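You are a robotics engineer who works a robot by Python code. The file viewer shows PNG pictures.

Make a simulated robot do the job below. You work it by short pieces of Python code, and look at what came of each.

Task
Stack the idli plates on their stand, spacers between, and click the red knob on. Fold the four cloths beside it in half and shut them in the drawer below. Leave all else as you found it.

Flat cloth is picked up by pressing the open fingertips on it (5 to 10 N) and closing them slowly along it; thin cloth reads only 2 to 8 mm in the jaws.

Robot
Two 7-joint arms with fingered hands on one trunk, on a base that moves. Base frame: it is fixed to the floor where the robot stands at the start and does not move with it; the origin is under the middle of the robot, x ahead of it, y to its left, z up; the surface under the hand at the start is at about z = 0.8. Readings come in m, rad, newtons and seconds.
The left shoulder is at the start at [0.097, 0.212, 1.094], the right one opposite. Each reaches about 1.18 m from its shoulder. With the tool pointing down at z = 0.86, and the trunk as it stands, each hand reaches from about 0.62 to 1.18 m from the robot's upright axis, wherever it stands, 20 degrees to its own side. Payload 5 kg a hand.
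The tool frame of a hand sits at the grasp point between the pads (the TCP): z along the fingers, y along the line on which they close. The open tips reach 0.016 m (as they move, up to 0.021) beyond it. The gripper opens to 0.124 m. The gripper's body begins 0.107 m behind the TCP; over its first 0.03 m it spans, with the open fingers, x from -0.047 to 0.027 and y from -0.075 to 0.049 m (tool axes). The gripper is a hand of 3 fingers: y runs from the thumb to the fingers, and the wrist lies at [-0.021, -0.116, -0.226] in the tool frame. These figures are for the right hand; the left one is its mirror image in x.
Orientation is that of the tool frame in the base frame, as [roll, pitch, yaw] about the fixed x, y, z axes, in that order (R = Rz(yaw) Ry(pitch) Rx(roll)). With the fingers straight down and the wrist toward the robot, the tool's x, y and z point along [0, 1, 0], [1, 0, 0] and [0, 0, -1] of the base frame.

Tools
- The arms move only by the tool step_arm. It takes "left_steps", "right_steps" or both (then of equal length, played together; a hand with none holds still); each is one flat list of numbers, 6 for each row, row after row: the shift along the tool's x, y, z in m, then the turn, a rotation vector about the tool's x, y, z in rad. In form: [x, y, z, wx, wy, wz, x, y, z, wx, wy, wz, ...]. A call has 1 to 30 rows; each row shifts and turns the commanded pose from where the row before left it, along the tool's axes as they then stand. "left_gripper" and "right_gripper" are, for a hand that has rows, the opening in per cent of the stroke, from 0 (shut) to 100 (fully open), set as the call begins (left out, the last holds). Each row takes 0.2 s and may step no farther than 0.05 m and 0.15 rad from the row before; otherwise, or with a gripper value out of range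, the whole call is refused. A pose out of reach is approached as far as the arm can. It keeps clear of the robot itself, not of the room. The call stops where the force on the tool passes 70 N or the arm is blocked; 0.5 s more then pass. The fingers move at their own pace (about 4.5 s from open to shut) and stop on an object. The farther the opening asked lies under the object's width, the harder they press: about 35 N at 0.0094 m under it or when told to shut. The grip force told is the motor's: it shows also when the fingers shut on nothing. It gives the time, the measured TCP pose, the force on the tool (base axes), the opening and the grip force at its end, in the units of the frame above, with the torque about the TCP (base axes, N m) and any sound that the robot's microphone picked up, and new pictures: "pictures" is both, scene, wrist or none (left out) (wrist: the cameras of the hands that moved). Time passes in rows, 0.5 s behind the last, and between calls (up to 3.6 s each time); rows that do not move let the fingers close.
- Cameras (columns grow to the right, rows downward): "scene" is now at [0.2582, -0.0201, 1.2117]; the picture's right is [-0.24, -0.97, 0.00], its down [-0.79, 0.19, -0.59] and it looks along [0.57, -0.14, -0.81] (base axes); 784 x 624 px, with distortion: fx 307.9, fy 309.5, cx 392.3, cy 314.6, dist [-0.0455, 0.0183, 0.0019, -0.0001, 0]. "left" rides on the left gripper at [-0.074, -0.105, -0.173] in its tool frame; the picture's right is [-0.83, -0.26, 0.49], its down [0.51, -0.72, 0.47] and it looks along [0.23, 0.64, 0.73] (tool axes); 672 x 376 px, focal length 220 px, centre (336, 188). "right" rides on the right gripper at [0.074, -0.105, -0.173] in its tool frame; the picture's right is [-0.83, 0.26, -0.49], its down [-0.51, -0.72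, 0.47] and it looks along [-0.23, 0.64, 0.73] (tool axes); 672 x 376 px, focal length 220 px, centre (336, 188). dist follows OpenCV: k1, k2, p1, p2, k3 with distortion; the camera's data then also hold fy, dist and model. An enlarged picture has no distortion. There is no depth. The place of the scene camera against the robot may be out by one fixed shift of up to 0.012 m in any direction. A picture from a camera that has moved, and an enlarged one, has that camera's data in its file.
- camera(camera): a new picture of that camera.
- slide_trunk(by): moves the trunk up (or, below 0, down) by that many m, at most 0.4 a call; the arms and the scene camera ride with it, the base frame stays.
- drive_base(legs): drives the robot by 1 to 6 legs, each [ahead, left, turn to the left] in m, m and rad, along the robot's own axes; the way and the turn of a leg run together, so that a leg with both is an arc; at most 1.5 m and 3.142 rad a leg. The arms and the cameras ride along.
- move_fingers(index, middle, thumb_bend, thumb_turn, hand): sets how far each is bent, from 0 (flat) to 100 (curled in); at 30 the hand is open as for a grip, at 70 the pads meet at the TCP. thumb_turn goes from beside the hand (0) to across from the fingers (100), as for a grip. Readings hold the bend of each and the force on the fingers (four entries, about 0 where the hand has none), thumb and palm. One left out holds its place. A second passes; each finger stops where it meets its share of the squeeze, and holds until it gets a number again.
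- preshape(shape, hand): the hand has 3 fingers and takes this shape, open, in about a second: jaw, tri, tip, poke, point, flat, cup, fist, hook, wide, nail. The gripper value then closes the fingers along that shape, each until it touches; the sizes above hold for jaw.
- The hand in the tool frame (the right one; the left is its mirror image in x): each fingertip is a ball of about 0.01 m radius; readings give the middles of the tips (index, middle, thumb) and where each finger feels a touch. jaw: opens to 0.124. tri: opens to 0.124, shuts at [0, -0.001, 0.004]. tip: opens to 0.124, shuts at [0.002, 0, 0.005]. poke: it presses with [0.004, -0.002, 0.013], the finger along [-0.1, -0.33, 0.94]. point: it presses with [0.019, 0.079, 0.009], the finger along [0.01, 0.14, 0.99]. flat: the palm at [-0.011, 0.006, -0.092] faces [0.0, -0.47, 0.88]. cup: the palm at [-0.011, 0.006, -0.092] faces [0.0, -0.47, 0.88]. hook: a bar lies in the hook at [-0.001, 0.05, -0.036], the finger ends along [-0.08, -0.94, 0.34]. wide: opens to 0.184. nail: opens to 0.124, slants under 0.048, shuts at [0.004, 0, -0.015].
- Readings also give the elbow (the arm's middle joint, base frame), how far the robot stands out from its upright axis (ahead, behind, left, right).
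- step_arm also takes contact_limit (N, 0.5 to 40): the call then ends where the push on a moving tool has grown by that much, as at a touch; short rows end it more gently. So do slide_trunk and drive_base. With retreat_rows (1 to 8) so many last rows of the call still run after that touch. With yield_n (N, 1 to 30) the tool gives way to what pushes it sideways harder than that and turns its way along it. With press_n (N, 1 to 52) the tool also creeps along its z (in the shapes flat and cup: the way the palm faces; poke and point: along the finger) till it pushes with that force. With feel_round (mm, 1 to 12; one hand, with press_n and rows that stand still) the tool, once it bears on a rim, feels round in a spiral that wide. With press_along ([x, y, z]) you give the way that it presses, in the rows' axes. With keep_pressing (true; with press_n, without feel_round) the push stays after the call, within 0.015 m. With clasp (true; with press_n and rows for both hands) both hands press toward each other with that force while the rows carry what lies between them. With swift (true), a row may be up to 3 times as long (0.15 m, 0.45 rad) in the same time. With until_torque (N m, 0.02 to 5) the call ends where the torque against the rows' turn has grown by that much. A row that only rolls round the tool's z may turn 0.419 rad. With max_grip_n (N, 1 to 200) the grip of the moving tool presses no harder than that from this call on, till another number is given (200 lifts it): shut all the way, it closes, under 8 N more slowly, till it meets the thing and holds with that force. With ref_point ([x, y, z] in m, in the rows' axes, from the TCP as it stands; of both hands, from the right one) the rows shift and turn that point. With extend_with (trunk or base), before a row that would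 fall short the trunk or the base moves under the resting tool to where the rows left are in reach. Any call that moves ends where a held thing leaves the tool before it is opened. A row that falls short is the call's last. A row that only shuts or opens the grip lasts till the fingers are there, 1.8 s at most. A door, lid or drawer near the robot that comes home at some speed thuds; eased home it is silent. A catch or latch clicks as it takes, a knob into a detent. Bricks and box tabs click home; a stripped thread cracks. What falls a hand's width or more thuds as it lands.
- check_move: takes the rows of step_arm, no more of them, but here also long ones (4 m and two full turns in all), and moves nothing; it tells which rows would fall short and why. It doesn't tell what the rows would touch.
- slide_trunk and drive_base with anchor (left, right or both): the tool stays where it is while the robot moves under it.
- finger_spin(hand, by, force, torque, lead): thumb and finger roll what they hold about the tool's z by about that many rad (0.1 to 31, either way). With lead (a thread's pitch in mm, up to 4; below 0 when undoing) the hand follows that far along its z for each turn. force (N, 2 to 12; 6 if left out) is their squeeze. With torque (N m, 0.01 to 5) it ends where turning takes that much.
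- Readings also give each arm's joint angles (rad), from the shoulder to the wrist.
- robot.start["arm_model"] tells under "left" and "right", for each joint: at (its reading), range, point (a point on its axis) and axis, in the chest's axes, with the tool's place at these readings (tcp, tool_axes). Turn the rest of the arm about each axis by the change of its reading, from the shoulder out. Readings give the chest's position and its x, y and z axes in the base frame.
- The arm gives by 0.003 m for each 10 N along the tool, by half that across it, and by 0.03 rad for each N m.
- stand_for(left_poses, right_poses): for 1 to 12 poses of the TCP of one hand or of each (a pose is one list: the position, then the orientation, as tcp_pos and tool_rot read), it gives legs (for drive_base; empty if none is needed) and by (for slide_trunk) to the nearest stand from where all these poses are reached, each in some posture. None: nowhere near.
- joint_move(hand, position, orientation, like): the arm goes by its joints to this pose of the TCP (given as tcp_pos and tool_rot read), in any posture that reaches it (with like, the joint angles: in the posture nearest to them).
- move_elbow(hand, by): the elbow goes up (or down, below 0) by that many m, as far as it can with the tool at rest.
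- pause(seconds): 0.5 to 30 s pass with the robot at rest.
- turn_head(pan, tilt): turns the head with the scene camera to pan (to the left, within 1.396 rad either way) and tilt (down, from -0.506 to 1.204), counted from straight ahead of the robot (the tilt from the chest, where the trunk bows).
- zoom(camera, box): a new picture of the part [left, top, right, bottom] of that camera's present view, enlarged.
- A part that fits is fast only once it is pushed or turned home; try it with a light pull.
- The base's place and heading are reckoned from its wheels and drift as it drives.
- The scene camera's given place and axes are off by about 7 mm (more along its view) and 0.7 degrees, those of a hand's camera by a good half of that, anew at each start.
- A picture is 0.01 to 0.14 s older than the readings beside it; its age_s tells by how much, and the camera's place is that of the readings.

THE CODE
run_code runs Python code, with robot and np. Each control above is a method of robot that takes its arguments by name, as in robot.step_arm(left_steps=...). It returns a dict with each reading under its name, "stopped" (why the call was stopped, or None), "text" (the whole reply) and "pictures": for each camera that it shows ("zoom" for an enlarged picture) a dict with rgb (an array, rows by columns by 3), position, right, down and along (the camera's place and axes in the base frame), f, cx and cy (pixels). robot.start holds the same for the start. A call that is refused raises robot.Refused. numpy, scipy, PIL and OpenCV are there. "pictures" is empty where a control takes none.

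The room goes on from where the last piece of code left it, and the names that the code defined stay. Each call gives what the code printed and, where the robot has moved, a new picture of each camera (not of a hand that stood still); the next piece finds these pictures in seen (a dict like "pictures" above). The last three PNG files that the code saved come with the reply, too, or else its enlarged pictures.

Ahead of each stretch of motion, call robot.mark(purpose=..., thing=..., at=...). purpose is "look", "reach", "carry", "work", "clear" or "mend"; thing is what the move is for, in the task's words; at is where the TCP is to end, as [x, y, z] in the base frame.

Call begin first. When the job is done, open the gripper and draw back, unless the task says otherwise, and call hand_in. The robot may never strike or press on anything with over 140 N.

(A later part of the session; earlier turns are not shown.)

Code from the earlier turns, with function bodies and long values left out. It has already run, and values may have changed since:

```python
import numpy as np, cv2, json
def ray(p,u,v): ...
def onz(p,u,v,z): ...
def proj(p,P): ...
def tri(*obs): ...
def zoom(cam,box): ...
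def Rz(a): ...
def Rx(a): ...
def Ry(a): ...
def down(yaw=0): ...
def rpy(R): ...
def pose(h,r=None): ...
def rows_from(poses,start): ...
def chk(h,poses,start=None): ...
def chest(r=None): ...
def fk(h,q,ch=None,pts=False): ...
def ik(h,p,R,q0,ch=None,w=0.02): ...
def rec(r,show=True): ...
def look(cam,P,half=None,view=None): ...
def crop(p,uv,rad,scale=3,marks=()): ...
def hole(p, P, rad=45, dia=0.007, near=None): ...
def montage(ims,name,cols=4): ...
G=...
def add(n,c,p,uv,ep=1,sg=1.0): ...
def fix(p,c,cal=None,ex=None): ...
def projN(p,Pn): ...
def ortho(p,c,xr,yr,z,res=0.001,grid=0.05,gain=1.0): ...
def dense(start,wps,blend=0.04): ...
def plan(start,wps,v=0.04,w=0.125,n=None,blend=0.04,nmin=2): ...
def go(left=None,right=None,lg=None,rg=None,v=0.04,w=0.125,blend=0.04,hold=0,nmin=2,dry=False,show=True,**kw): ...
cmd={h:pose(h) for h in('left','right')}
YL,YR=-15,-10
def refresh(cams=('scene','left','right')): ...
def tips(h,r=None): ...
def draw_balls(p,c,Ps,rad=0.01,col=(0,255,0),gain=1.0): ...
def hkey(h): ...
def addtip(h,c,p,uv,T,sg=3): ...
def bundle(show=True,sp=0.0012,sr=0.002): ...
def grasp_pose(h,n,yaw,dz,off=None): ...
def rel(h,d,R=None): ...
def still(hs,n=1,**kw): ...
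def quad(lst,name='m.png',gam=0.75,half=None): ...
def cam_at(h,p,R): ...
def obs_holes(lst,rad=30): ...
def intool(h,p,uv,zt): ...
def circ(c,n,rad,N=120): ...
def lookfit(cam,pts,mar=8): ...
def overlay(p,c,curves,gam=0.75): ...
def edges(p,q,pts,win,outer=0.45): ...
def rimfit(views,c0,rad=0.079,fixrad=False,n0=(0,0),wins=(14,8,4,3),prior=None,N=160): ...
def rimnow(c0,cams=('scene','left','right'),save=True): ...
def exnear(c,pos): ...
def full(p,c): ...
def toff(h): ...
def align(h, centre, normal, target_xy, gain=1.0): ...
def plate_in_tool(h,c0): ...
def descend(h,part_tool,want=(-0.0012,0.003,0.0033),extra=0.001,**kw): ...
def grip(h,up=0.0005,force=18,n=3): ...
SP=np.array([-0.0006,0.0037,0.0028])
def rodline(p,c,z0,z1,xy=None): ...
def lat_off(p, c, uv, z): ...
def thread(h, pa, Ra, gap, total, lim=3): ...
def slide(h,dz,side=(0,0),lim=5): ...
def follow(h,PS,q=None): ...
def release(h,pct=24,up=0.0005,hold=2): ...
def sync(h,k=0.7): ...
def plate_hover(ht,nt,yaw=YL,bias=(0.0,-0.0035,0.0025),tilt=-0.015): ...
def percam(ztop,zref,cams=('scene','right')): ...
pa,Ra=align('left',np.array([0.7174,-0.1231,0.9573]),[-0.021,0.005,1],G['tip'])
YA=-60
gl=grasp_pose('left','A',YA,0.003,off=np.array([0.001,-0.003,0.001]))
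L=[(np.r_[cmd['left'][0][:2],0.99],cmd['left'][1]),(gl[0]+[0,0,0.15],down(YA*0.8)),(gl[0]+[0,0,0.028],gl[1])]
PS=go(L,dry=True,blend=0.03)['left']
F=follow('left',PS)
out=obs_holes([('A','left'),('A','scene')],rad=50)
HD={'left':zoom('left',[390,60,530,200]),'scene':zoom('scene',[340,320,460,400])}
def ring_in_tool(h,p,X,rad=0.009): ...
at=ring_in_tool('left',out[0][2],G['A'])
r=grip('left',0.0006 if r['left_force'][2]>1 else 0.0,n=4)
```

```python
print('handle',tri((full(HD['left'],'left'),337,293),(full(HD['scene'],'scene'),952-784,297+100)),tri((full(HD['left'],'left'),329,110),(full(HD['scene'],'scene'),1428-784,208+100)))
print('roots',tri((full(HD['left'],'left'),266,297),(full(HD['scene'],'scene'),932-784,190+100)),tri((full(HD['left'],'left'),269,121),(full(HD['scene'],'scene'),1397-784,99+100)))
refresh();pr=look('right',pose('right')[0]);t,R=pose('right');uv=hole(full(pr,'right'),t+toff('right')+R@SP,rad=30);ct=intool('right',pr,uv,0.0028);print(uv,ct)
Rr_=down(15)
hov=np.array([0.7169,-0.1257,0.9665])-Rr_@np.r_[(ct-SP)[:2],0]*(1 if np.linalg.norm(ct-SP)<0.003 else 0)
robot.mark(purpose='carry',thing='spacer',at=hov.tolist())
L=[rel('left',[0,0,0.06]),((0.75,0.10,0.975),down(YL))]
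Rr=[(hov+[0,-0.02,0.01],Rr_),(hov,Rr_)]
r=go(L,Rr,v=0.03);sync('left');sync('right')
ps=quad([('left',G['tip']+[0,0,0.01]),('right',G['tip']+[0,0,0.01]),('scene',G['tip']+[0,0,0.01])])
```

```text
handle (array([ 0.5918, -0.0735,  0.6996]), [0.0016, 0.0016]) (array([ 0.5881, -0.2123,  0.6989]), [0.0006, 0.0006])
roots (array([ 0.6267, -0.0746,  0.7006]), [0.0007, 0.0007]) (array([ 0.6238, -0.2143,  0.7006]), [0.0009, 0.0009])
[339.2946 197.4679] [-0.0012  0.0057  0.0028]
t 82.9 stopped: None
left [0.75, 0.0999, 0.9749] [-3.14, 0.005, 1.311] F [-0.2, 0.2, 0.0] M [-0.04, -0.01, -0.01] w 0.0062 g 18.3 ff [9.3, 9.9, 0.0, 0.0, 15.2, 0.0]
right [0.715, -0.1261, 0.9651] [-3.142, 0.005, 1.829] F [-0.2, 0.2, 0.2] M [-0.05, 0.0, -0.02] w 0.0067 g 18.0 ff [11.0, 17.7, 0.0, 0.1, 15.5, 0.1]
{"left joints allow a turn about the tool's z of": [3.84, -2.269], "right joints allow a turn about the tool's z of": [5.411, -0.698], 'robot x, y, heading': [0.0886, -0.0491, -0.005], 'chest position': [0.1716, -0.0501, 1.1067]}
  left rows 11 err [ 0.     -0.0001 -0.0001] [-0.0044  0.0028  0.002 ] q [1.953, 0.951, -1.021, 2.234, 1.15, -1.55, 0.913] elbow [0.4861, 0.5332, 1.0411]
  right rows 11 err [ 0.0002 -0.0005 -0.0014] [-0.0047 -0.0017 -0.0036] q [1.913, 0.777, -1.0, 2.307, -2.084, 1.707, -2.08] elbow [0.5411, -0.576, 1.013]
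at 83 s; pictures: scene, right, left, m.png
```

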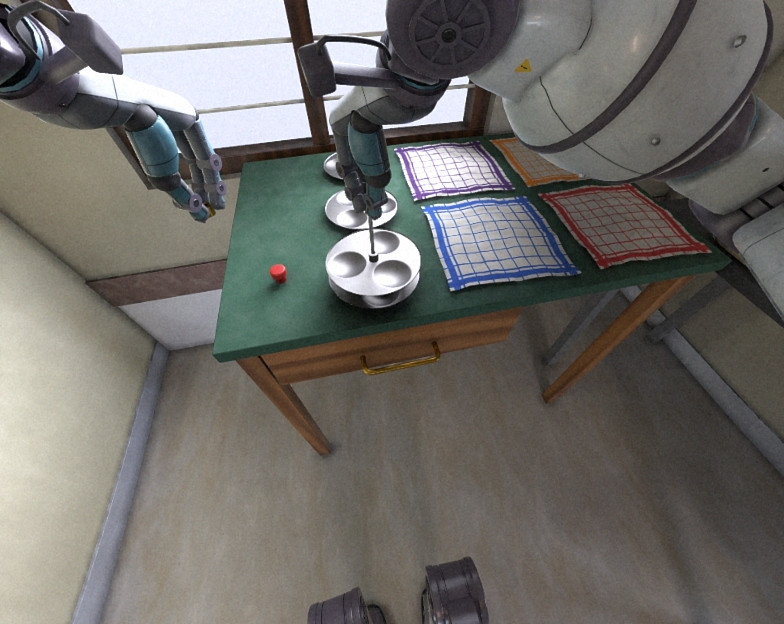

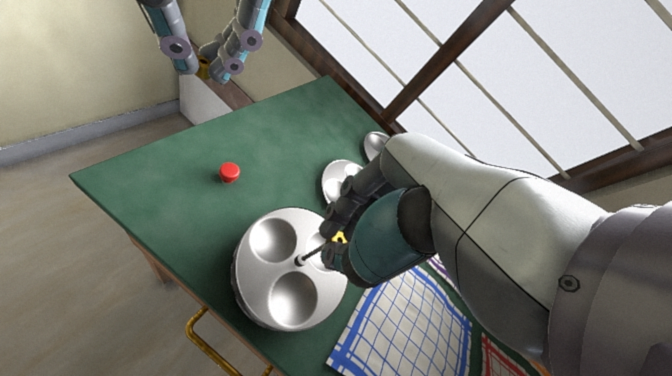

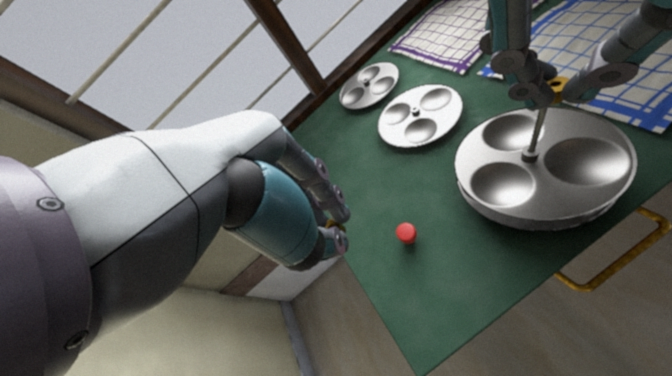

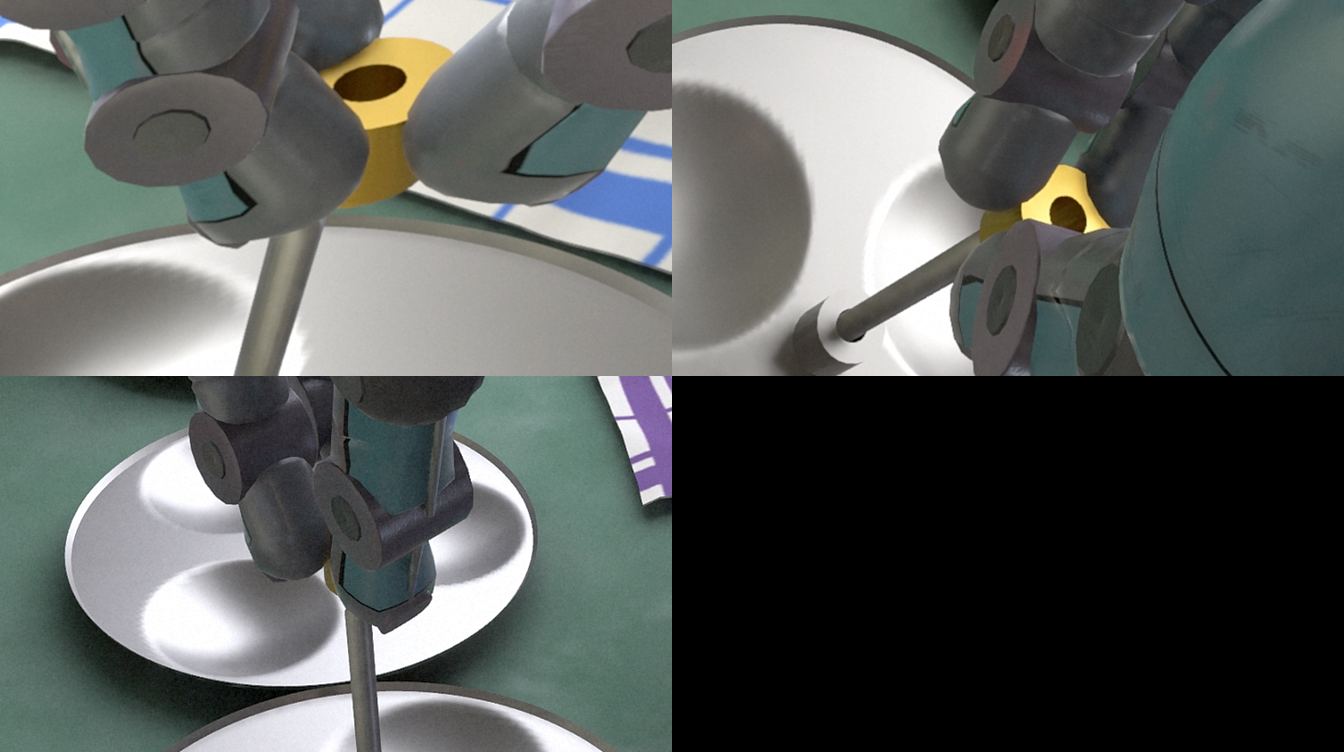

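```python
def spacer_off(ps,uvl,uvr,zr=(0.88,0.92)):
    ll,lo=rodline(ps[0],'left',*zr);rl,ro=rodline(ps[1],'right',*zr);sl_,so=rodline(ps[2],'scene',0.90,0.93)
    a,za=lat_off(ps[0],'left',uvl,0.96);b,zb=lat_off(ps[1],'right',uvr,0.96)
    off=np.linalg.solve(np.array([ll[:2],rl[:2]]),[a-lo,b-ro]);print('lat',a-lo,b-ro,'top hole minus rod',off)
    X,e=tri((full(ps[0],'left'),*uvl),(full(ps[1],'right'),*uvr));print(X,e)
    cs=[circ(X,[0,0,1],0.009,30),circ(X-[0,0,0.0145],[0,0,1],0.009,30)]
    montage([overlay(ps[0],'left',cs),overlay(ps[1],'right',cs)],'m.png',2)
    return off,X,sl_,so
off,X,sl_,so=spacer_off(ps,(370,82),(394,213),(0.885,0.922))
print('scene centre',lat_off(ps[2],'scene',(324+56,196+127),0.955)[0]-so+0.009,'pred',off@sl_[:2])
```

```text
left rod off mm 0.01 +- 0.02 width 5.800000000000001 n 17 17
right rod off mm -0.41 +- 0.12 width 5.75 n 38 38
scene rod off mm -0.52 +- 0.12 width 5.9 n 31 31
lat 0.0032327658980204677 0.002370001217788893 top hole minus rod [-0.0029 -0.0014]
[ 0.7143 -0.124   0.964 ] [0.0, 0.0]
scene centre 0.002379805434632256 pred 0.0017855261501488345
at 83 s; pictures: m.png
```

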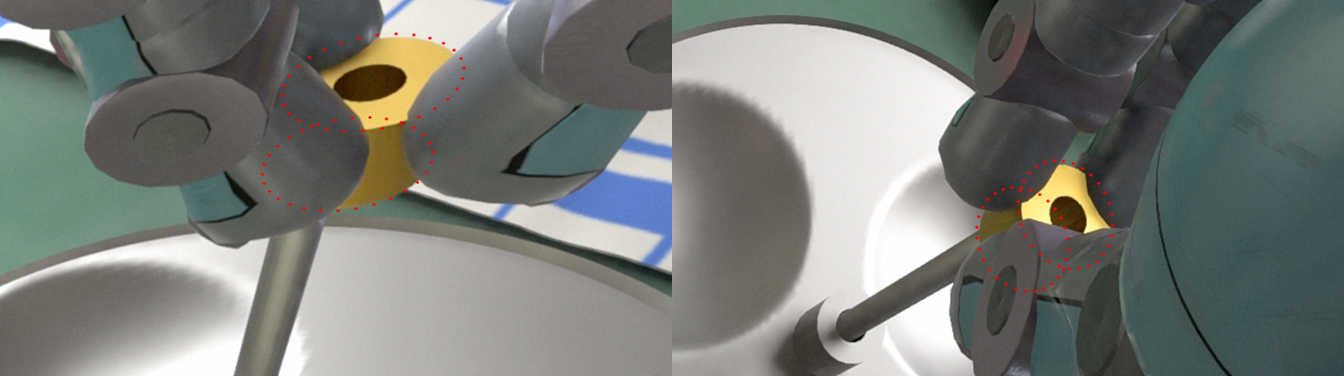

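```python
robot.mark(purpose='carry',thing='spacer',at=(cmd['right'][0]-[0,0,0.0815]).tolist())
r=thread('right',cmd['right'][0]+[0.0029,0.0016,0],cmd['right'][1],0.0096,0.0815,lim=4.5)
ps=quad([('left',pose('right')[0]),('right',pose('right')[0])])
```

```text
1: None [0.718, -0.1245, 0.8913] [-0.2, 0.3, 0.1]
2: stopped in row 7 (right hand): the force on the tool changed by as much as was asked; the commanded pose now lies on the row's line, as far along as the tool got [0.7177, -0.1244, 0.8852] [0.0, 0.1, 1.7] went 0.08031999999999995 of 0.0815
at 89 s; pictures: scene, right, m.png
```

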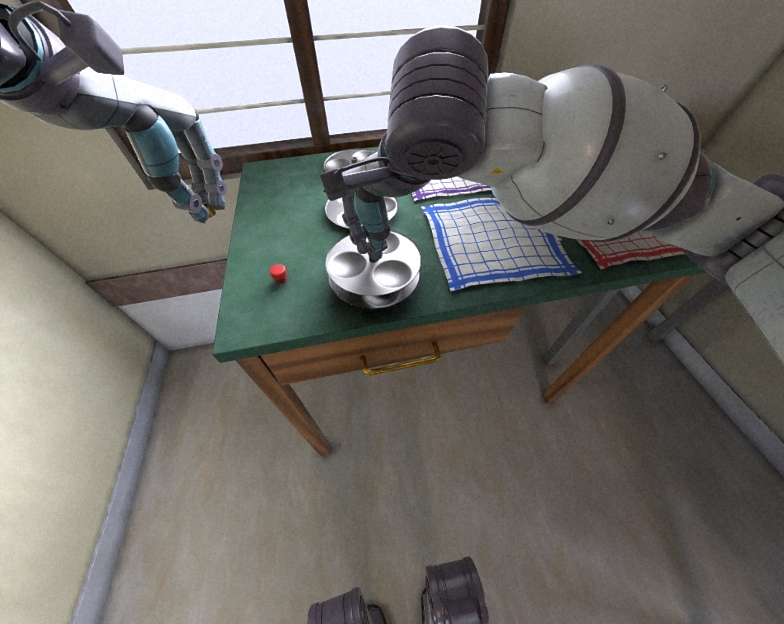

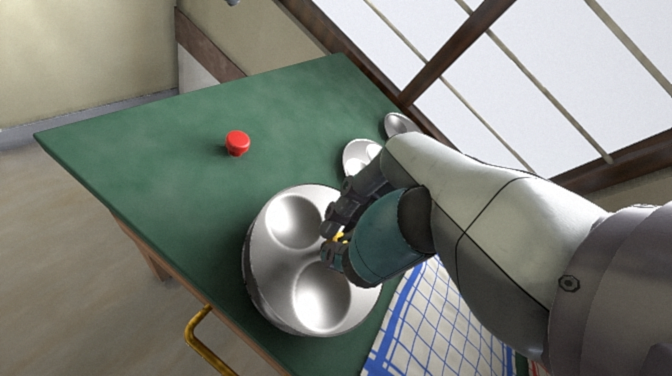

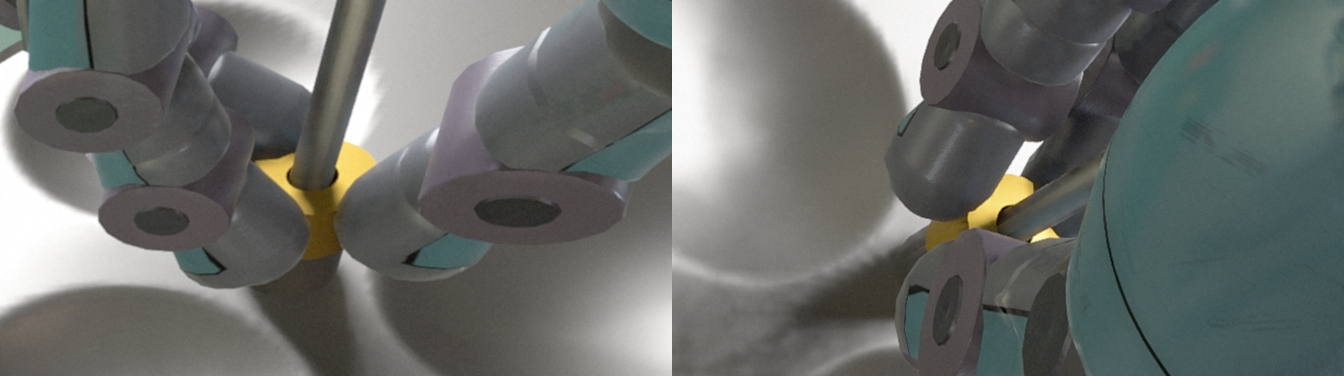

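```python
def segd(X,a,b):
    t=np.clip(((X-a)@(b-a))/((b-a)@(b-a)),0,1);return np.linalg.norm(X-(a+t[:,None]*(b-a)),axis=1).min()
def clear(h,PS,X):
    F=follow(h,PS);o=[]
    for (q,Pn,e),(p,R) in zip(F,PS):
        cam=p+R@np.array([0.074 if h=='right' else -0.074,-0.105,-0.173])
        o.append((segd(X,Pn[3],Pn[4]),segd(X,Pn[4],Pn[5]),segd(X,Pn[5],Pn[6]),np.linalg.norm(X-cam,axis=1).min(),Pn[3][2],e))
    o=np.array(o);print('min dist elbow-fore %.3f fore %.3f wrist %.3f cam %.3f | elbow z %.3f ikerr %.4f'%(*o[:,:5].min(0),o[:,5].max()),'q',F[-1][0],'elbow',F[-1][1][3])
ST=np.vstack([circ(np.r_[G['tip'][:2],0.92],[0,0,1],0.08,24),G['tip']])
for n in('P2','P4'):
  for yaw in(0,15):
    gr=grasp_pose('right',n,yaw,0.0035,off=np.array([-0.0015,0.004,-0.001]))
    Rr=[(np.r_[cmd['right'][0][:2],0.99],cmd['right'][1]),(gr[0]+[-0.04,0,0.13],gr[1]),(gr[0],gr[1])]
    PS=go(None,Rr,dry=True,blend=0.03)['right'];print(n,yaw);clear('right',PS[4:],ST)
```

```text
12 ['every row is in reach', 'right fingertips at the last pose, as now bent (base frame): [[0.938, -0.129, 0.826], [0.946, -0.153, 0.826], [0.918, -0.14, 0.827]]']
P2 0
min dist elbow-fore 0.225 fore 0.124 wrist 0.109 cam 0.095 | elbow z 0.960 ikerr 0.0000 q [ 1.8198  0.6301 -1.15    1.7722 -2.3855  1.4686 -2.1353] elbow [ 0.5705 -0.5174  0.9602]
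12 ['every row is in reach', 'right fingertips at the last pose, as now bent (base frame): [[0.935, -0.129, 0.826], [0.949, -0.15, 0.826], [0.919, -0.144, 0.827]]']
P2 15
min dist elbow-fore 0.243 fore 0.135 wrist 0.118 cam 0.086 | elbow z 0.956 ikerr 0.0000 q [ 1.7957  0.6624 -1.1089  1.7561 -2.2703  1.3316 -2.4208] elbow [ 0.5595 -0.5308  0.9557]
17 ['every row is in reach', 'right fingertips at the last pose, as now bent (base frame): [[1.128, -0.144, 0.826], [1.136, -0.168, 0.826], [1.108, -0.155, 0.827]]']
P4 0
min dist elbow-fore 0.175 fore 0.166 wrist 0.230 cam 0.218 | elbow z 0.993 ikerr 0.0000 q [ 1.9358  0.3756 -1.1385  1.0904 -2.33    1.2234 -2.4775] elbow [ 0.6332 -0.4071  0.9927]
17 ['every row is in reach', 'right fingertips at the last pose, as now bent (base frame): [[1.125, -0.143, 0.826], [1.139, -0.164, 0.826], [1.109, -0.159, 0.827]]']
P4 15
min dist elbow-fore 0.186 fore 0.179 wrist 0.231 cam 0.215 | elbow z 0.989 ikerr 0.0000 q [ 1.9234  0.3894 -1.0948  1.0568 -2.1784  1.1408 -2.8088] elbow [ 0.63   -0.414   0.9892]
at 89 s; pictures: scene
```

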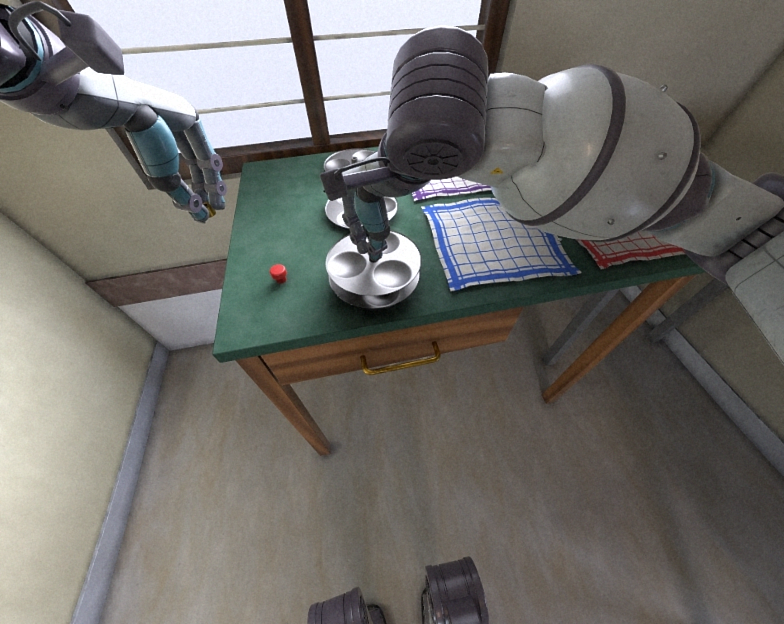

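```python
robot.mark(purpose='clear',thing='spacer',at=[0.7177,-0.1244,0.98])
release('right')
YP=10
gr=grasp_pose('right','P2',YP,0.0035,off=np.array([-0.0015,0.004,-0.001]))
robot.mark(purpose='reach',thing='idli plate',at=gr[0].tolist())
Rr=[(np.r_[cmd['right'][0][:2],0.99],cmd['right'][1]),(gr[0]+[-0.04,0,0.13],gr[1]),(gr[0]+[0,0,0.028],gr[1])]
r=go(None,Rr,blend=0.03);sync('right',1)
refresh();out=obs_holes([('P2','right'),('P4','right'),('P2','left')],rad=40)
print(plate_in_tool('right',G['P2']-[0,0,0.0136]))
t,R=pose('right');o,d=ray(full(out[0][2],'right'),*out[0][3]);X=o+d*(G['P2'][2]-o[2])/d[2];ht=R.T@(X-t-toff('right'));print('hole at known height',ht)
```

```text
released 0.0291 [-0.1, -0.1, 0.1] None
t 93.1 stopped: None
left [0.7505, 0.0999, 0.9748] [-3.14, 0.004, 1.309] F [0.1, 0.6, -0.1] M [-0.09, 0.03, -0.05] w 0.007 g 17.8 ff [9.5, 9.2, 0.1, 0.0, 15.7, 0.0]
right [0.9325, -0.1408, 0.858] [-3.14, -0.003, 1.745] F [-0.2, 0.3, 0.2] M [-0.07, -0.03, -0.05] w 0.0291 g 0.1 ff [0.0, 0.1, 0.0, 0.1, 0.1, 0.0]
{"right joints allow a turn about the tool's z of": [5.585, -0.524], 'robot x, y, heading': [0.0886, -0.0491, -0.005], 'chest position': [0.1716, -0.0502, 1.1067]}
  right rows 12 err [ 0.0002 -0.0001 -0.0011] [ 0.0027  0.0021 -0.0003] q [1.841, 0.653, -1.115, 1.766, -2.276, 1.4, -2.327] elbow [0.5678, -0.527, 0.9721]
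P2 right [ 4.5174 -1.4203]
P4 right [-31.932   14.5965]
P2 left [ 1.4233 -0.48  ]
rim [ 0.9332 -0.1372  0.8116  0.0053 -0.0348  0.08  ] 92 109
(array([-0.001 ,  0.0017,  0.0313]), array([-0.0322, -0.0024, -0.9995]))
hole at known height [-0.0008  0.0021  0.0299]
at 93 s; pictures: scene, right, m.png
```

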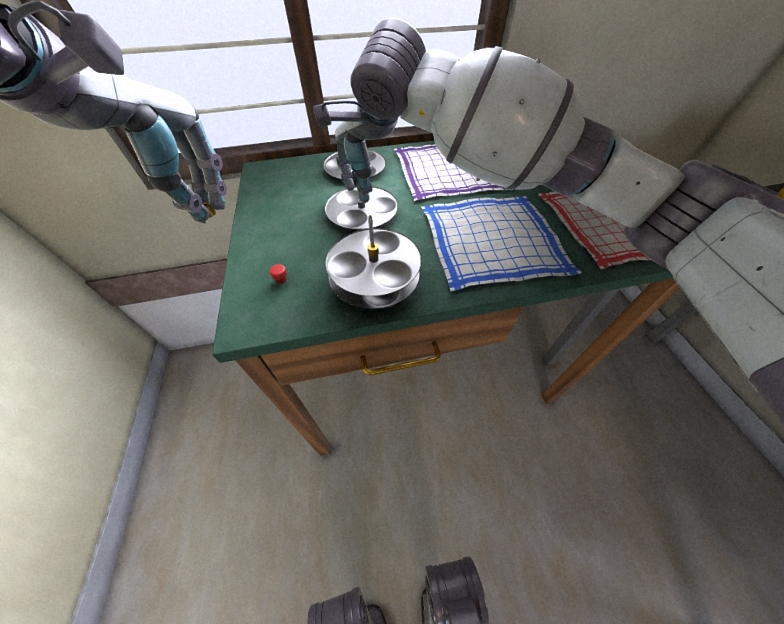

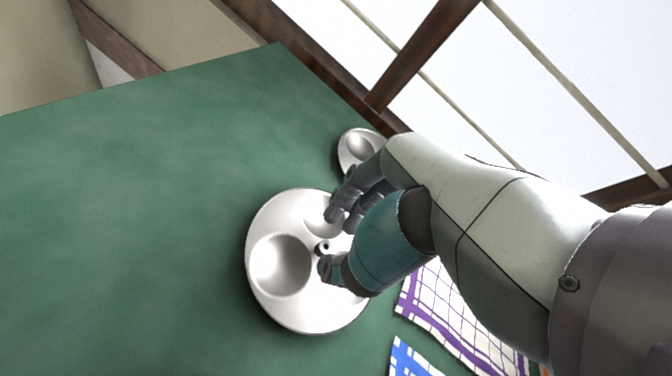

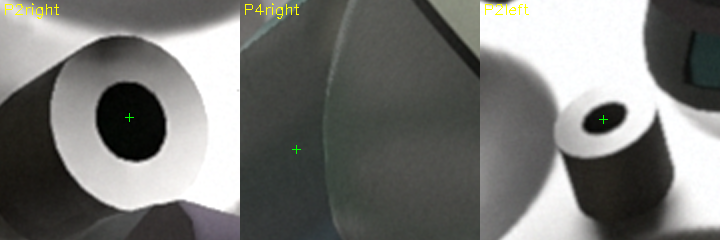

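```python
r=descend('right',(-0.001,0.0016,0.030),want=(-0.0008,0.003,0.003),extra=0.0005,right_gripper=22,contact_limit=3)
r=grip('right',0.0007 if r['right_force'][2]>0.8 else 0.0,n=4)
assert min(np.array(r['right_finger forces'])[[0,1,4]])>2
refresh();t,R=pose('right');print(plate_in_tool('right',t+toff('right')+R@np.array([-0.001,0.003,0.017])))
```

```text
t 95.3 stopped: None
left [0.7504, 0.1, 0.9748] [-3.14, 0.004, 1.309] F [-0.3, 0.4, 0.0] M [-0.07, -0.03, -0.02] w 0.007 g 17.6 ff [9.5, 9.3, 0.1, 0.0, 15.6, 0.1]
right [0.9305, -0.1407, 0.8312] [-3.142, -0.003, 1.745] F [-0.1, 0.2, 1.0] M [-0.02, 0.01, -0.02] w 0.0274 g 0.0 ff [0.1, 0.1, 0.0, 0.1, 0.9, 0.1]
{"right joints allow a turn about the tool's z of": [5.585, -0.524], 'robot x, y, heading': [0.0886, -0.0491, -0.005], 'chest position': [0.1714, -0.0501, 1.1067]}
grip 0.0081 13.0 [3.9, 7.4, 0.0, 0.1, 8.6, 0.0] [[0.0055, 0.0084, 0.004], [-0.0085, 0.0112, 0.0048], [-0.0011, -0.0025, 0.0027]] [-0.1, 0.2, 0.2]
rim [ 0.9343 -0.1376  0.8119  0.005  -0.0338  0.08  ] 95 109
(array([-0.0019,  0.0047,  0.0038]), array([-0.0311, -0.0006, -0.9995]))
at 98 s; pictures: scene, right, 372_zoom.png
```

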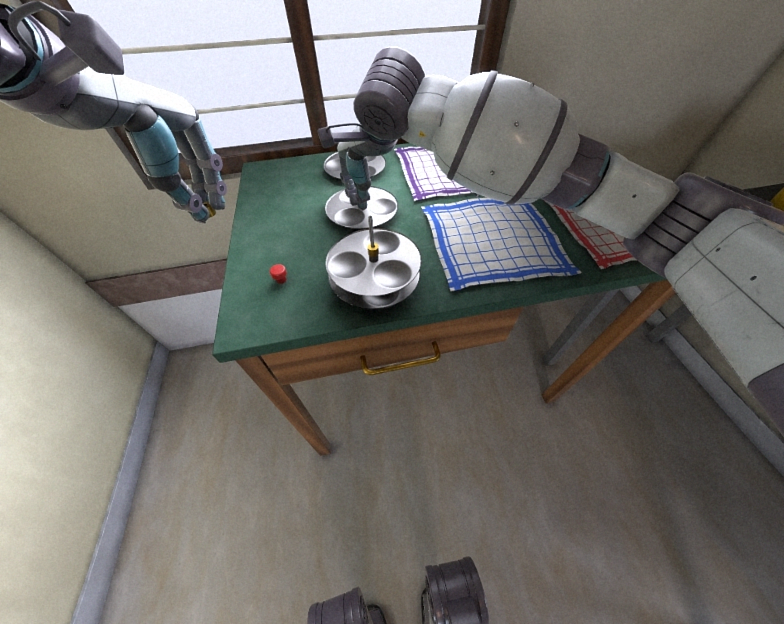

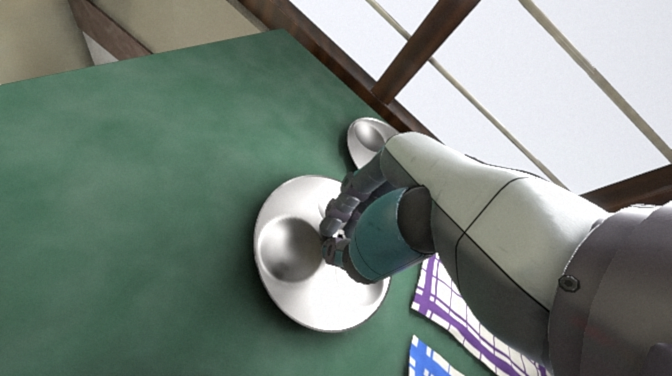

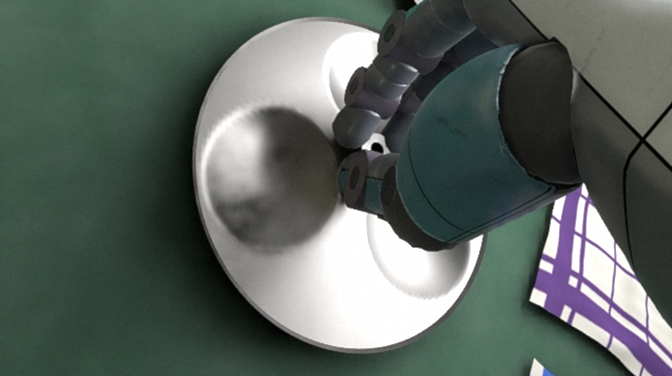

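```python
Rh=Rz(5)@cmd['right'][1]
ph=np.array([0.7175,-0.125,0.9735])-Rh@np.array([-0.0012,0.001,0])
robot.mark(purpose='carry',thing='idli plate',at=ph.tolist())
Rr=[(np.r_[cmd['right'][0][:2]-[0.01,0],0.985],cmd['right'][1]),(ph+[0,0,0.011],Rh),(ph,Rh)]
r=go(None,Rr,v=0.03,blend=0.05);sync('right')
refresh();res=percam(0.957,0.8545,('scene','left'))
```

```text
t 101.0 stopped: None
left [0.7507, 0.0999, 0.9744] [-3.14, 0.004, 1.309] F [-0.2, 0.5, -0.2] M [-0.08, -0.01, -0.02] w 0.007 g 18.7 ff [9.5, 9.1, 0.1, 0.0, 15.4, 0.0]
right [0.7158, -0.1237, 0.9734] [-3.138, -0.003, 1.833] F [-0.1, 0.4, -1.3] M [-0.07, 0.01, -0.03] w 0.0062 g 17.3 ff [6.5, 14.6, 0.0, 0.1, 14.1, 0.0]
{"right joints allow a turn about the tool's z of": [5.411, -0.698], 'robot x, y, heading': [0.0886, -0.0491, -0.005], 'chest position': [0.1718, -0.0502, 1.1065]}
  right rows 14 err [-0.0004  0.0004 -0.0001] [-0.0005  0.0019  0.0007] q [1.923, 0.77, -0.99, 2.297, -2.063, 1.712, -2.082] elbow [0.5441, -0.5729, 1.0159]
scene held [ 0.7063 -0.122   0.9647  0.0573  0.0046  0.08  ] 66 86 | ref [ 0.722  -0.1232  0.8504 -0.0006 -0.0129  0.08  ] 110 126 | diff [-0.0157  0.0013]
left held [ 0.719  -0.1226  0.9586  0.0379  0.0492  0.08  ] 58 94 | ref [ 0.7182 -0.1251  0.8553 -0.0233  0.0019  0.08  ] 74 103 | diff [0.0008 0.0025]
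at 101 s; pictures: scene, right, m.png
```

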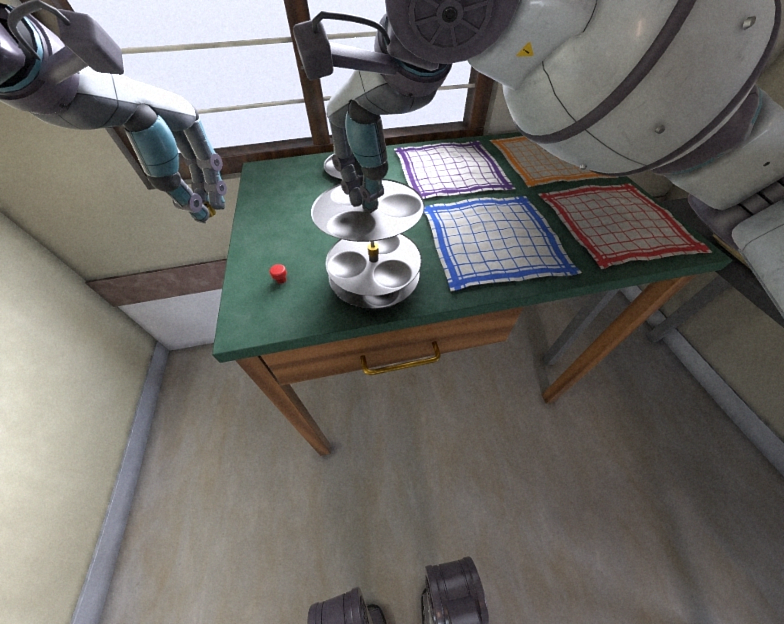

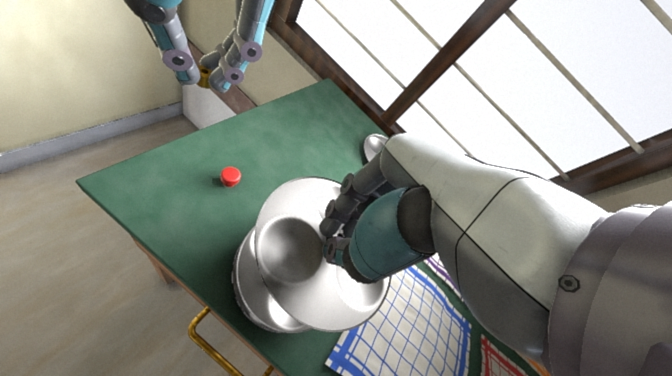

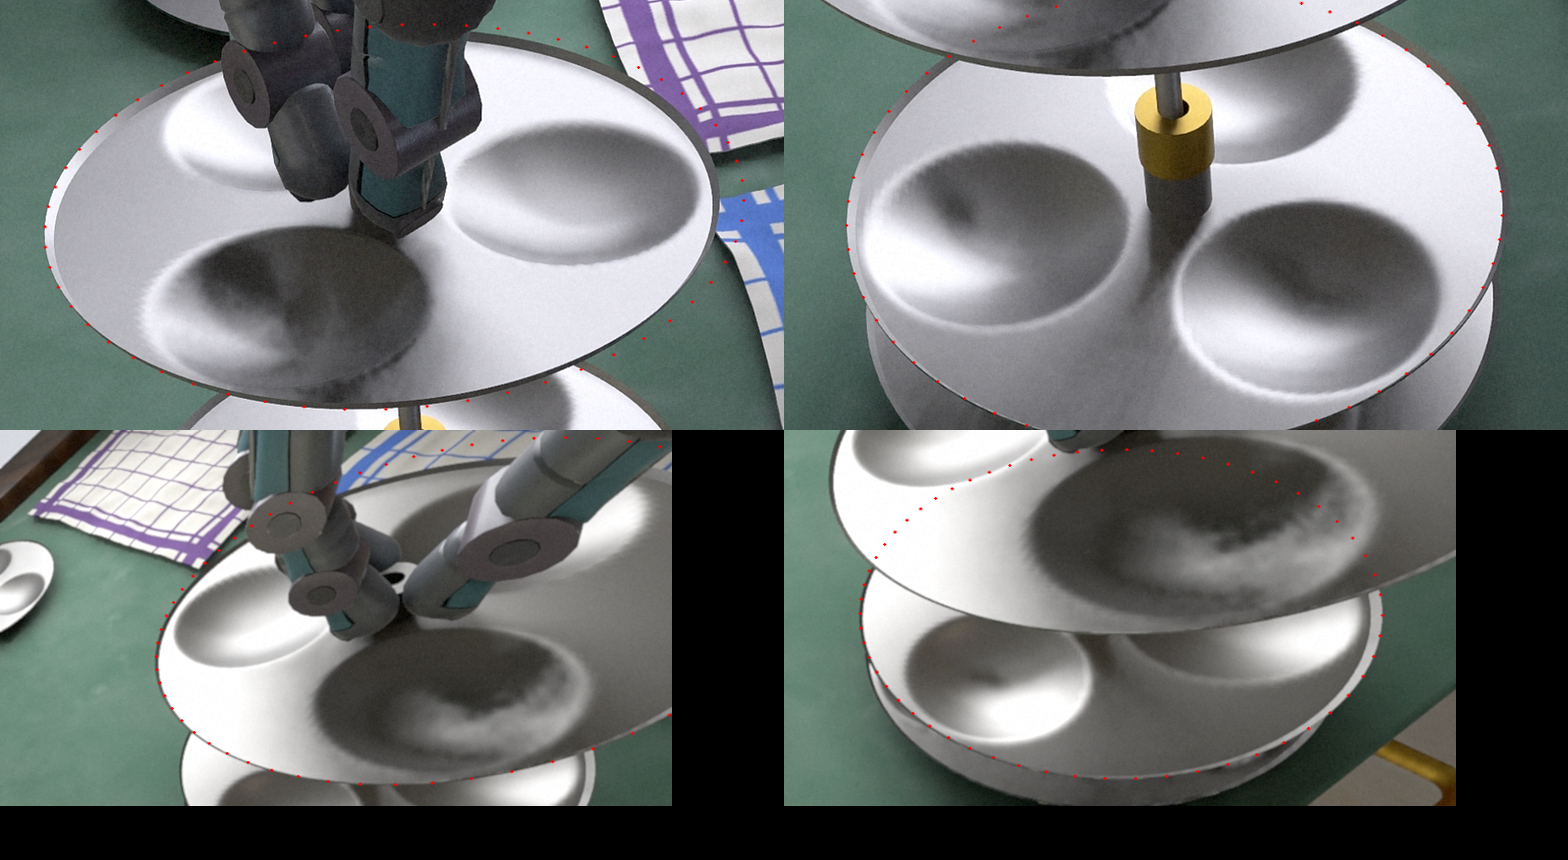

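```python
def rimbest(views,c0,starts=None):
    best=None
    for n0 in starts or [(0,0),(0.05,0),(-0.05,0),(0,0.05),(0,-0.05),(0.05,-0.05),(0.05,0.05)]:
        x,a,b=rimfit(views,np.array(c0),rad=0.08,fixrad=True,n0=n0,wins=(22,14,8,4,3),N=100)
        if best is None or a>best[1]: best=(x,a,b)
    x,a,b=rimfit(views,best[0][:3],rad=0.08,fixrad=True,n0=best[0][3:5],wins=(4,3))
    return x,a,b
def platefit(cams,c0):
    C=circ(np.array(c0),[0,0,1],0.083,60);views=[(c,lookfit(c,C,8)) for c in cams]
    x,a,b=rimbest(views,c0);print('joint',x,a,b)
    ims=[];each={}
    for c,p in views:
        y,a,b=rimfit([(c,p)],x[:3],rad=0.08,fixrad=True,n0=x[3:5],wins=(5,3,3));print(c,y,a,b);each[c]=y
        ims.append(overlay(p,c,[circ(y[:3],[*y[3:5],1],0.08,60)])[(100 if c=='scene' else 0):530])
    montage(ims,'m.png',2);return x,each,views
x,each,views=platefit(('scene','left'),[0.717,-0.121,0.957])
p=look('scene',G['col']+[0,0,0.06]);print(rodline(p,'scene',0.885,0.90))
ph_=look('left',x[:3]+[0,0,0.0136]);uv=hole(full(ph_,'left'),x[:3]+[0,0,0.0136],rad=30);print(uv,lat_off(ph_,'left',uv,0.97))
```

```text
joint [ 0.7188 -0.121   0.9565  0.0514  0.0038  0.0798] 198 234
scene [ 0.7196 -0.1211  0.9559  0.0517  0.0037  0.08  ] 130 139
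left [ 0.7194 -0.1221  0.9555  0.0506  0.0051  0.08  ] 82 98
scene rod off mm -0.36 +- 0.05 width 5.9 n 11 16
(array([-0.1425, -0.9898,  0.    ]), np.float64(-0.00035909090909093286))
[307.6766 157.6099] (np.float64(-0.003270356463072099), np.float64(0.9686137636907514))
at 101 s; pictures: m.png
```

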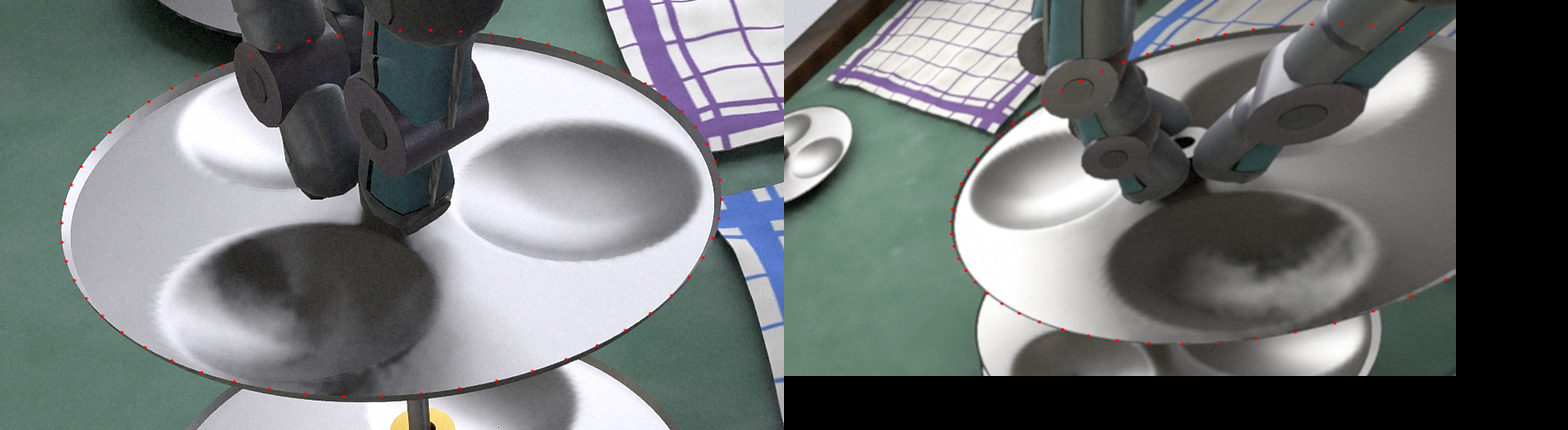

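```python
pa,Ra=align('right',np.array([0.7193,-0.1215,0.956]),[0.051,0.004,1],G['tip'])
print(pa-cmd['right'][0])
robot.mark(purpose='carry',thing='idli plate',at=(pa-[0,0,0.072]).tolist())
r=thread('right',pa,Ra,0.013,0.072,lim=4)
ps=quad([('left',pose('right')[0]),('right',pose('right')[0])])
```

```text
[-0.0026 -0.0018  0.    ]
1: None [0.7136, -0.1262, 0.9054] [-0.2, 0.3, -1.2]
2: stopped in row 5 (right hand): the force on the tool changed by as much as was asked; the commanded pose now lies on the row's line, as far along as the tool got [0.7139, -0.1262, 0.9017] [-0.1, 0.3, 0.2] went 0.07173155779210494 of 0.072
at 106 s; pictures: scene, right, m.png
```

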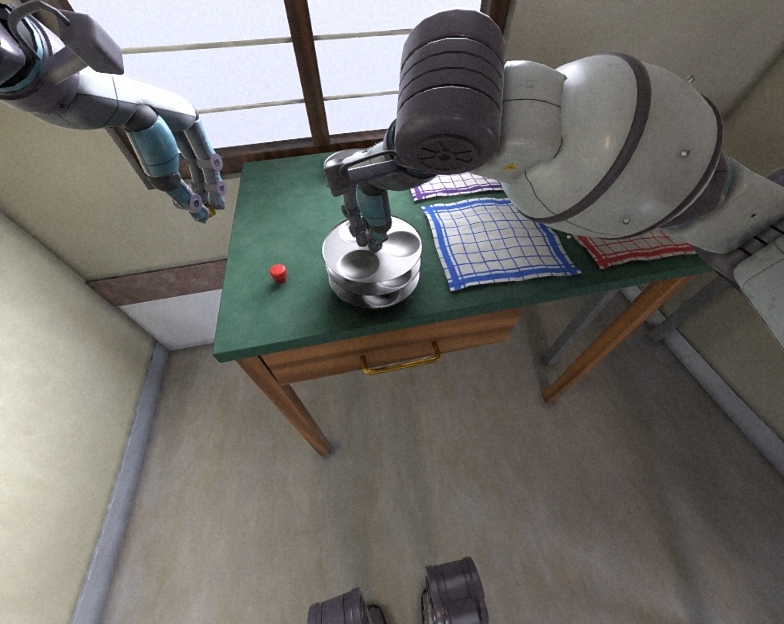

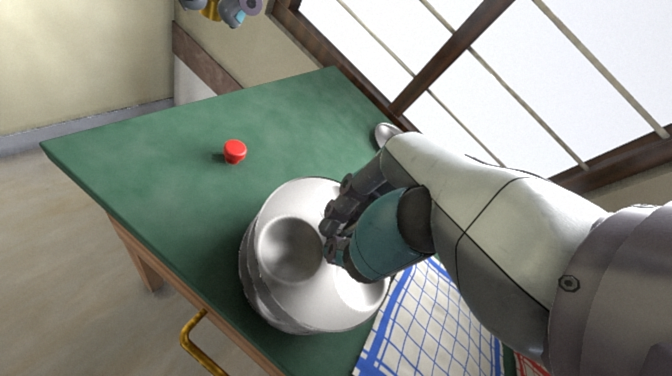

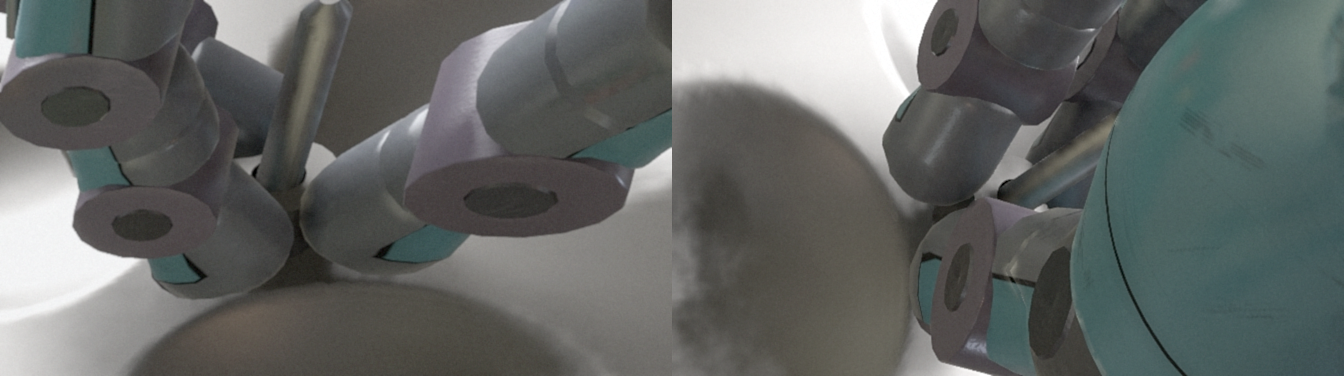

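```python
robot.mark(purpose='clear',thing='idli plate',at=[0.7139,-0.1262,0.98])
release('right')
gr=grasp_pose('right','P4',5,0.0035,off=np.array([-0.0005,0.004,-0.0015]))
robot.mark(purpose='reach',thing='idli plate',at=gr[0].tolist())
Rr=[(np.r_[cmd['right'][0][:2],0.99],cmd['right'][1]),(gr[0]+[-0.07,0,0.12],gr[1]),(gr[0]+[0,0,0.029],gr[1])]
r=go(None,Rr,blend=0.03);sync('right',1)
refresh();out=obs_holes([('P4','right'),('P4','left'),('P4','scene')],rad=40)
print(plate_in_tool('right',G['P4']-[0,0,0.0136]))
t,R=pose('right');o,d=ray(full(out[0][2],'right'),*out[0][3]);X=o+d*(G['P4'][2]-o[2])/d[2];ht=R.T@(X-t-toff('right'));print('hole at known height',ht)
```

```text
released 0.0283 [0.2, 0.2, 0.1] None
t 111.7 stopped: None
left [0.7504, 0.0997, 0.9747] [-3.14, 0.004, 1.309] F [0.0, 0.5, 0.2] M [-0.07, 0.04, -0.04] w 0.007 g 18.2 ff [9.3, 9.8, 0.1, 0.0, 15.8, 0.0]
right [1.1214, -0.1567, 0.8617] [3.14, -0.003, 1.66] F [-0.4, 0.5, 0.3] M [-0.09, -0.05, -0.05] w 0.0286 g 0.1 ff [0.0, 0.1, 0.0, 0.0, 0.0, 0.0]
{"right joints allow a turn about the tool's z of": [1.396, -0.349], 'robot x, y, heading': [0.0886, -0.0492, -0.005], 'chest position': [0.1714, -0.0503, 1.1066]}
  right rows 15 err [ 0.0003 -0.0009  0.0012] [ 0.0031 -0.0013  0.0019] q [1.965, 0.387, -1.121, 1.094, -2.26, 1.222, -2.588] elbow [0.6339, -0.413, 1.0059]
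P4 right [10.4247  4.9038]
P4 left [ 1.3434 -0.7229]
P4 scene [ 4.1747 -7.07  ]
rim [ 1.1233 -0.1536  0.8117 -0.0295 -0.0001  0.08  ] 87 113
(array([-0.0008,  0.0024,  0.0347]), array([ 0.0055, -0.0278, -0.9996]))
hole at known height [-0.0015  0.0024  0.0335]
at 112 s; pictures: scene, right, m.png
```

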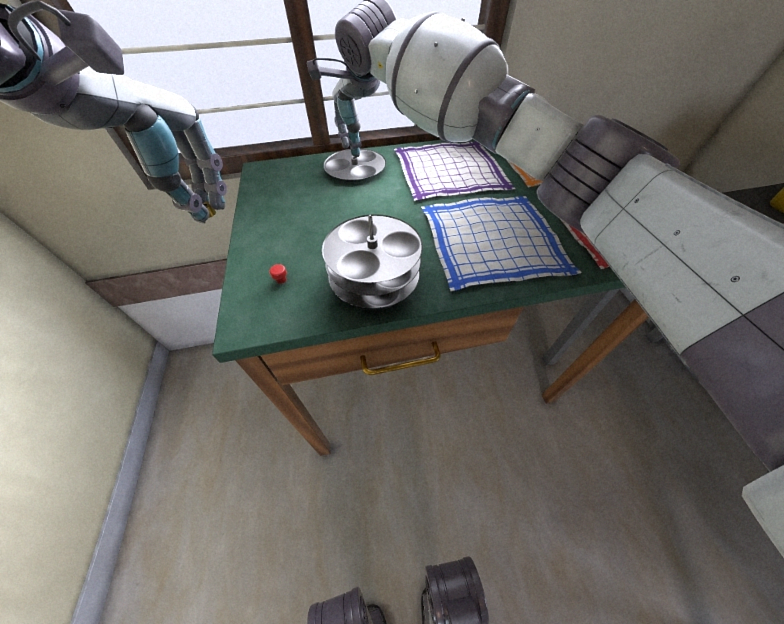

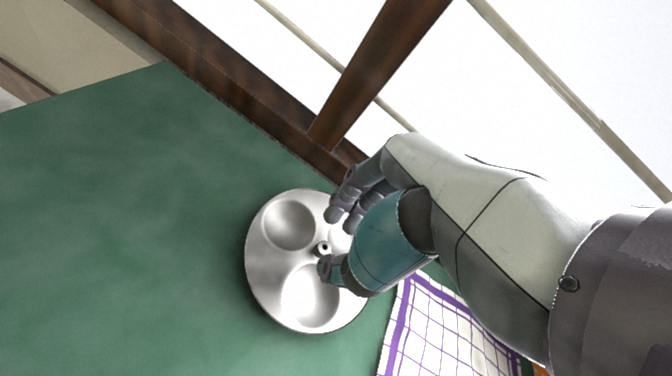

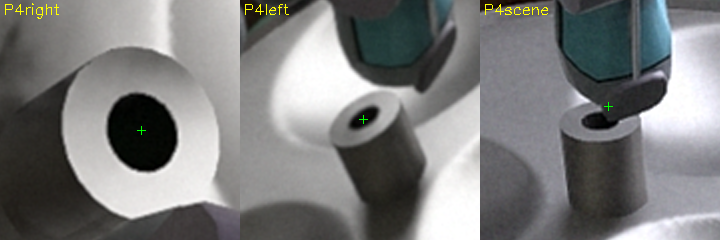

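```python
r=descend('right',(-0.0013,0.0022,0.0335),want=(-0.0012,0.0035,0.003),extra=0.0005,right_gripper=22,contact_limit=3)
r=grip('right',0.0006 if r['right_force'][2]>0.8 else 0.0,n=4)
assert min(np.array(r['right_finger forces'])[[0,1,4]])>2
Rh=down(YL)
hov=np.array([0.7175,-0.1233,0.9655])-np.array([-0.0005,-0.0035,0.0025])-Rh@np.array([-0.0005,0.003,0])
robot.mark(purpose='carry',thing='spacer and idli plate',at=hov.tolist())
L=[(hov+[0.002,0.02,0.012],Rh),(hov,Rh)]
Rr=[rel('right',[0,0,0.07]),((0.93,-0.30,0.96),down(10)),((0.725,-0.345,0.985),down(15))]
go(L,Rr,dry=True,v=0.03)
r=go(L,Rr,v=0.03);sync('left');sync('right')
ps=quad([('left',G['tip']+[0,0,0.01]),('right',G['tip']+[0,0,0.01]),('scene',G['tip']+[0,0,0.01])])
```

```text
t 114.5 stopped: stopped in row 10 (right hand): the force on the tool changed by as much as was asked; the commanded pose now lies on the row's line, as far along as the tool got
left [0.7503, 0.0999, 0.9746] [-3.14, 0.004, 1.309] F [-0.3, 0.7, -0.1] M [-0.11, -0.04, -0.03] w 0.007 g 17.7 ff [9.4, 9.7, 0.0, 0.0, 15.8, 0.0]
right [1.1206, -0.1558, 0.8324] [3.138, -0.002, 1.66] F [-0.1, 0.3, 0.6] M [-0.06, 0.02, -0.03] w 0.0263 g 0.0 ff [0.0, 0.0, 0.0, 0.0, 0.3, 0.0]
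{"right joints allow a turn about the tool's z of": [1.396, -0.349], 'robot x, y, heading': [0.0886, -0.0491, -0.005], 'chest position': [0.1714, -0.0501, 1.1066], 'stopped in row 10 (right hand)': "the force on the tool changed by as much as was asked; the commanded pose now lies on the row's line, as far along as the tool got"}
grip 0.0042 16.7 [7.8, 14.2, 0.0, 0.0, 13.7, 0.0] [[0.0061, 0.006, 0.0045], [-0.0078, 0.0111, 0.0059], [-0.0002, -0.0024, 0.0027]] [-0.4, 0.0, 0.2]
19 ['every row is in reach', 'left fingertips at the last pose, as now bent (base frame): [[0.721, -0.132, 0.959], [0.73, -0.11, 0.959], [0.7, -0.114, 0.96]]']
t 121.3 stopped: None
left [0.7158, -0.1182, 0.9626] [-3.14, 0.005, 1.309] F [-0.2, 0.5, -0.4] M [-0.08, -0.03, -0.02] w 0.0067 g 13.0 ff [6.3, 5.8, 0.1, 0.0, 9.7, 0.0]
right [0.724, -0.3435, 0.9842] [3.138, 0.003, 1.831] F [-0.2, 0.2, -1.2] M [-0.05, 0.01, -0.03] w 0.0048 g 18.0 ff [4.7, 16.5, 0.0, 0.0, 15.8, 0.0]
{"left joints allow a turn about the tool's z of": [4.189, -2.094], "right joints allow a turn about the tool's z of": [5.585, -0.349], 'robot x, y, heading': [0.0886, -0.0491, -0.005], 'chest position': [0.1716, -0.0502, 1.1063]}
  left rows 19 err [ 0.0006  0.0003 -0.0004] [-0.0044  0.0028 -0.    ] q [2.035, 0.473, -1.178, 2.182, 0.988, -1.758, 1.258] elbow [0.6251, 0.35, 1.0379]
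  right rows 19 err [-0.001   0.0015 -0.0008] [-0.002  -0.0042 -0.0016] q [1.827, 1.278, -0.864, 2.248, -1.834, 1.401, -2.482] elbow [0.3492, -0.7121, 1.057]
at 121 s; pictures: scene, right, left, m.png
```

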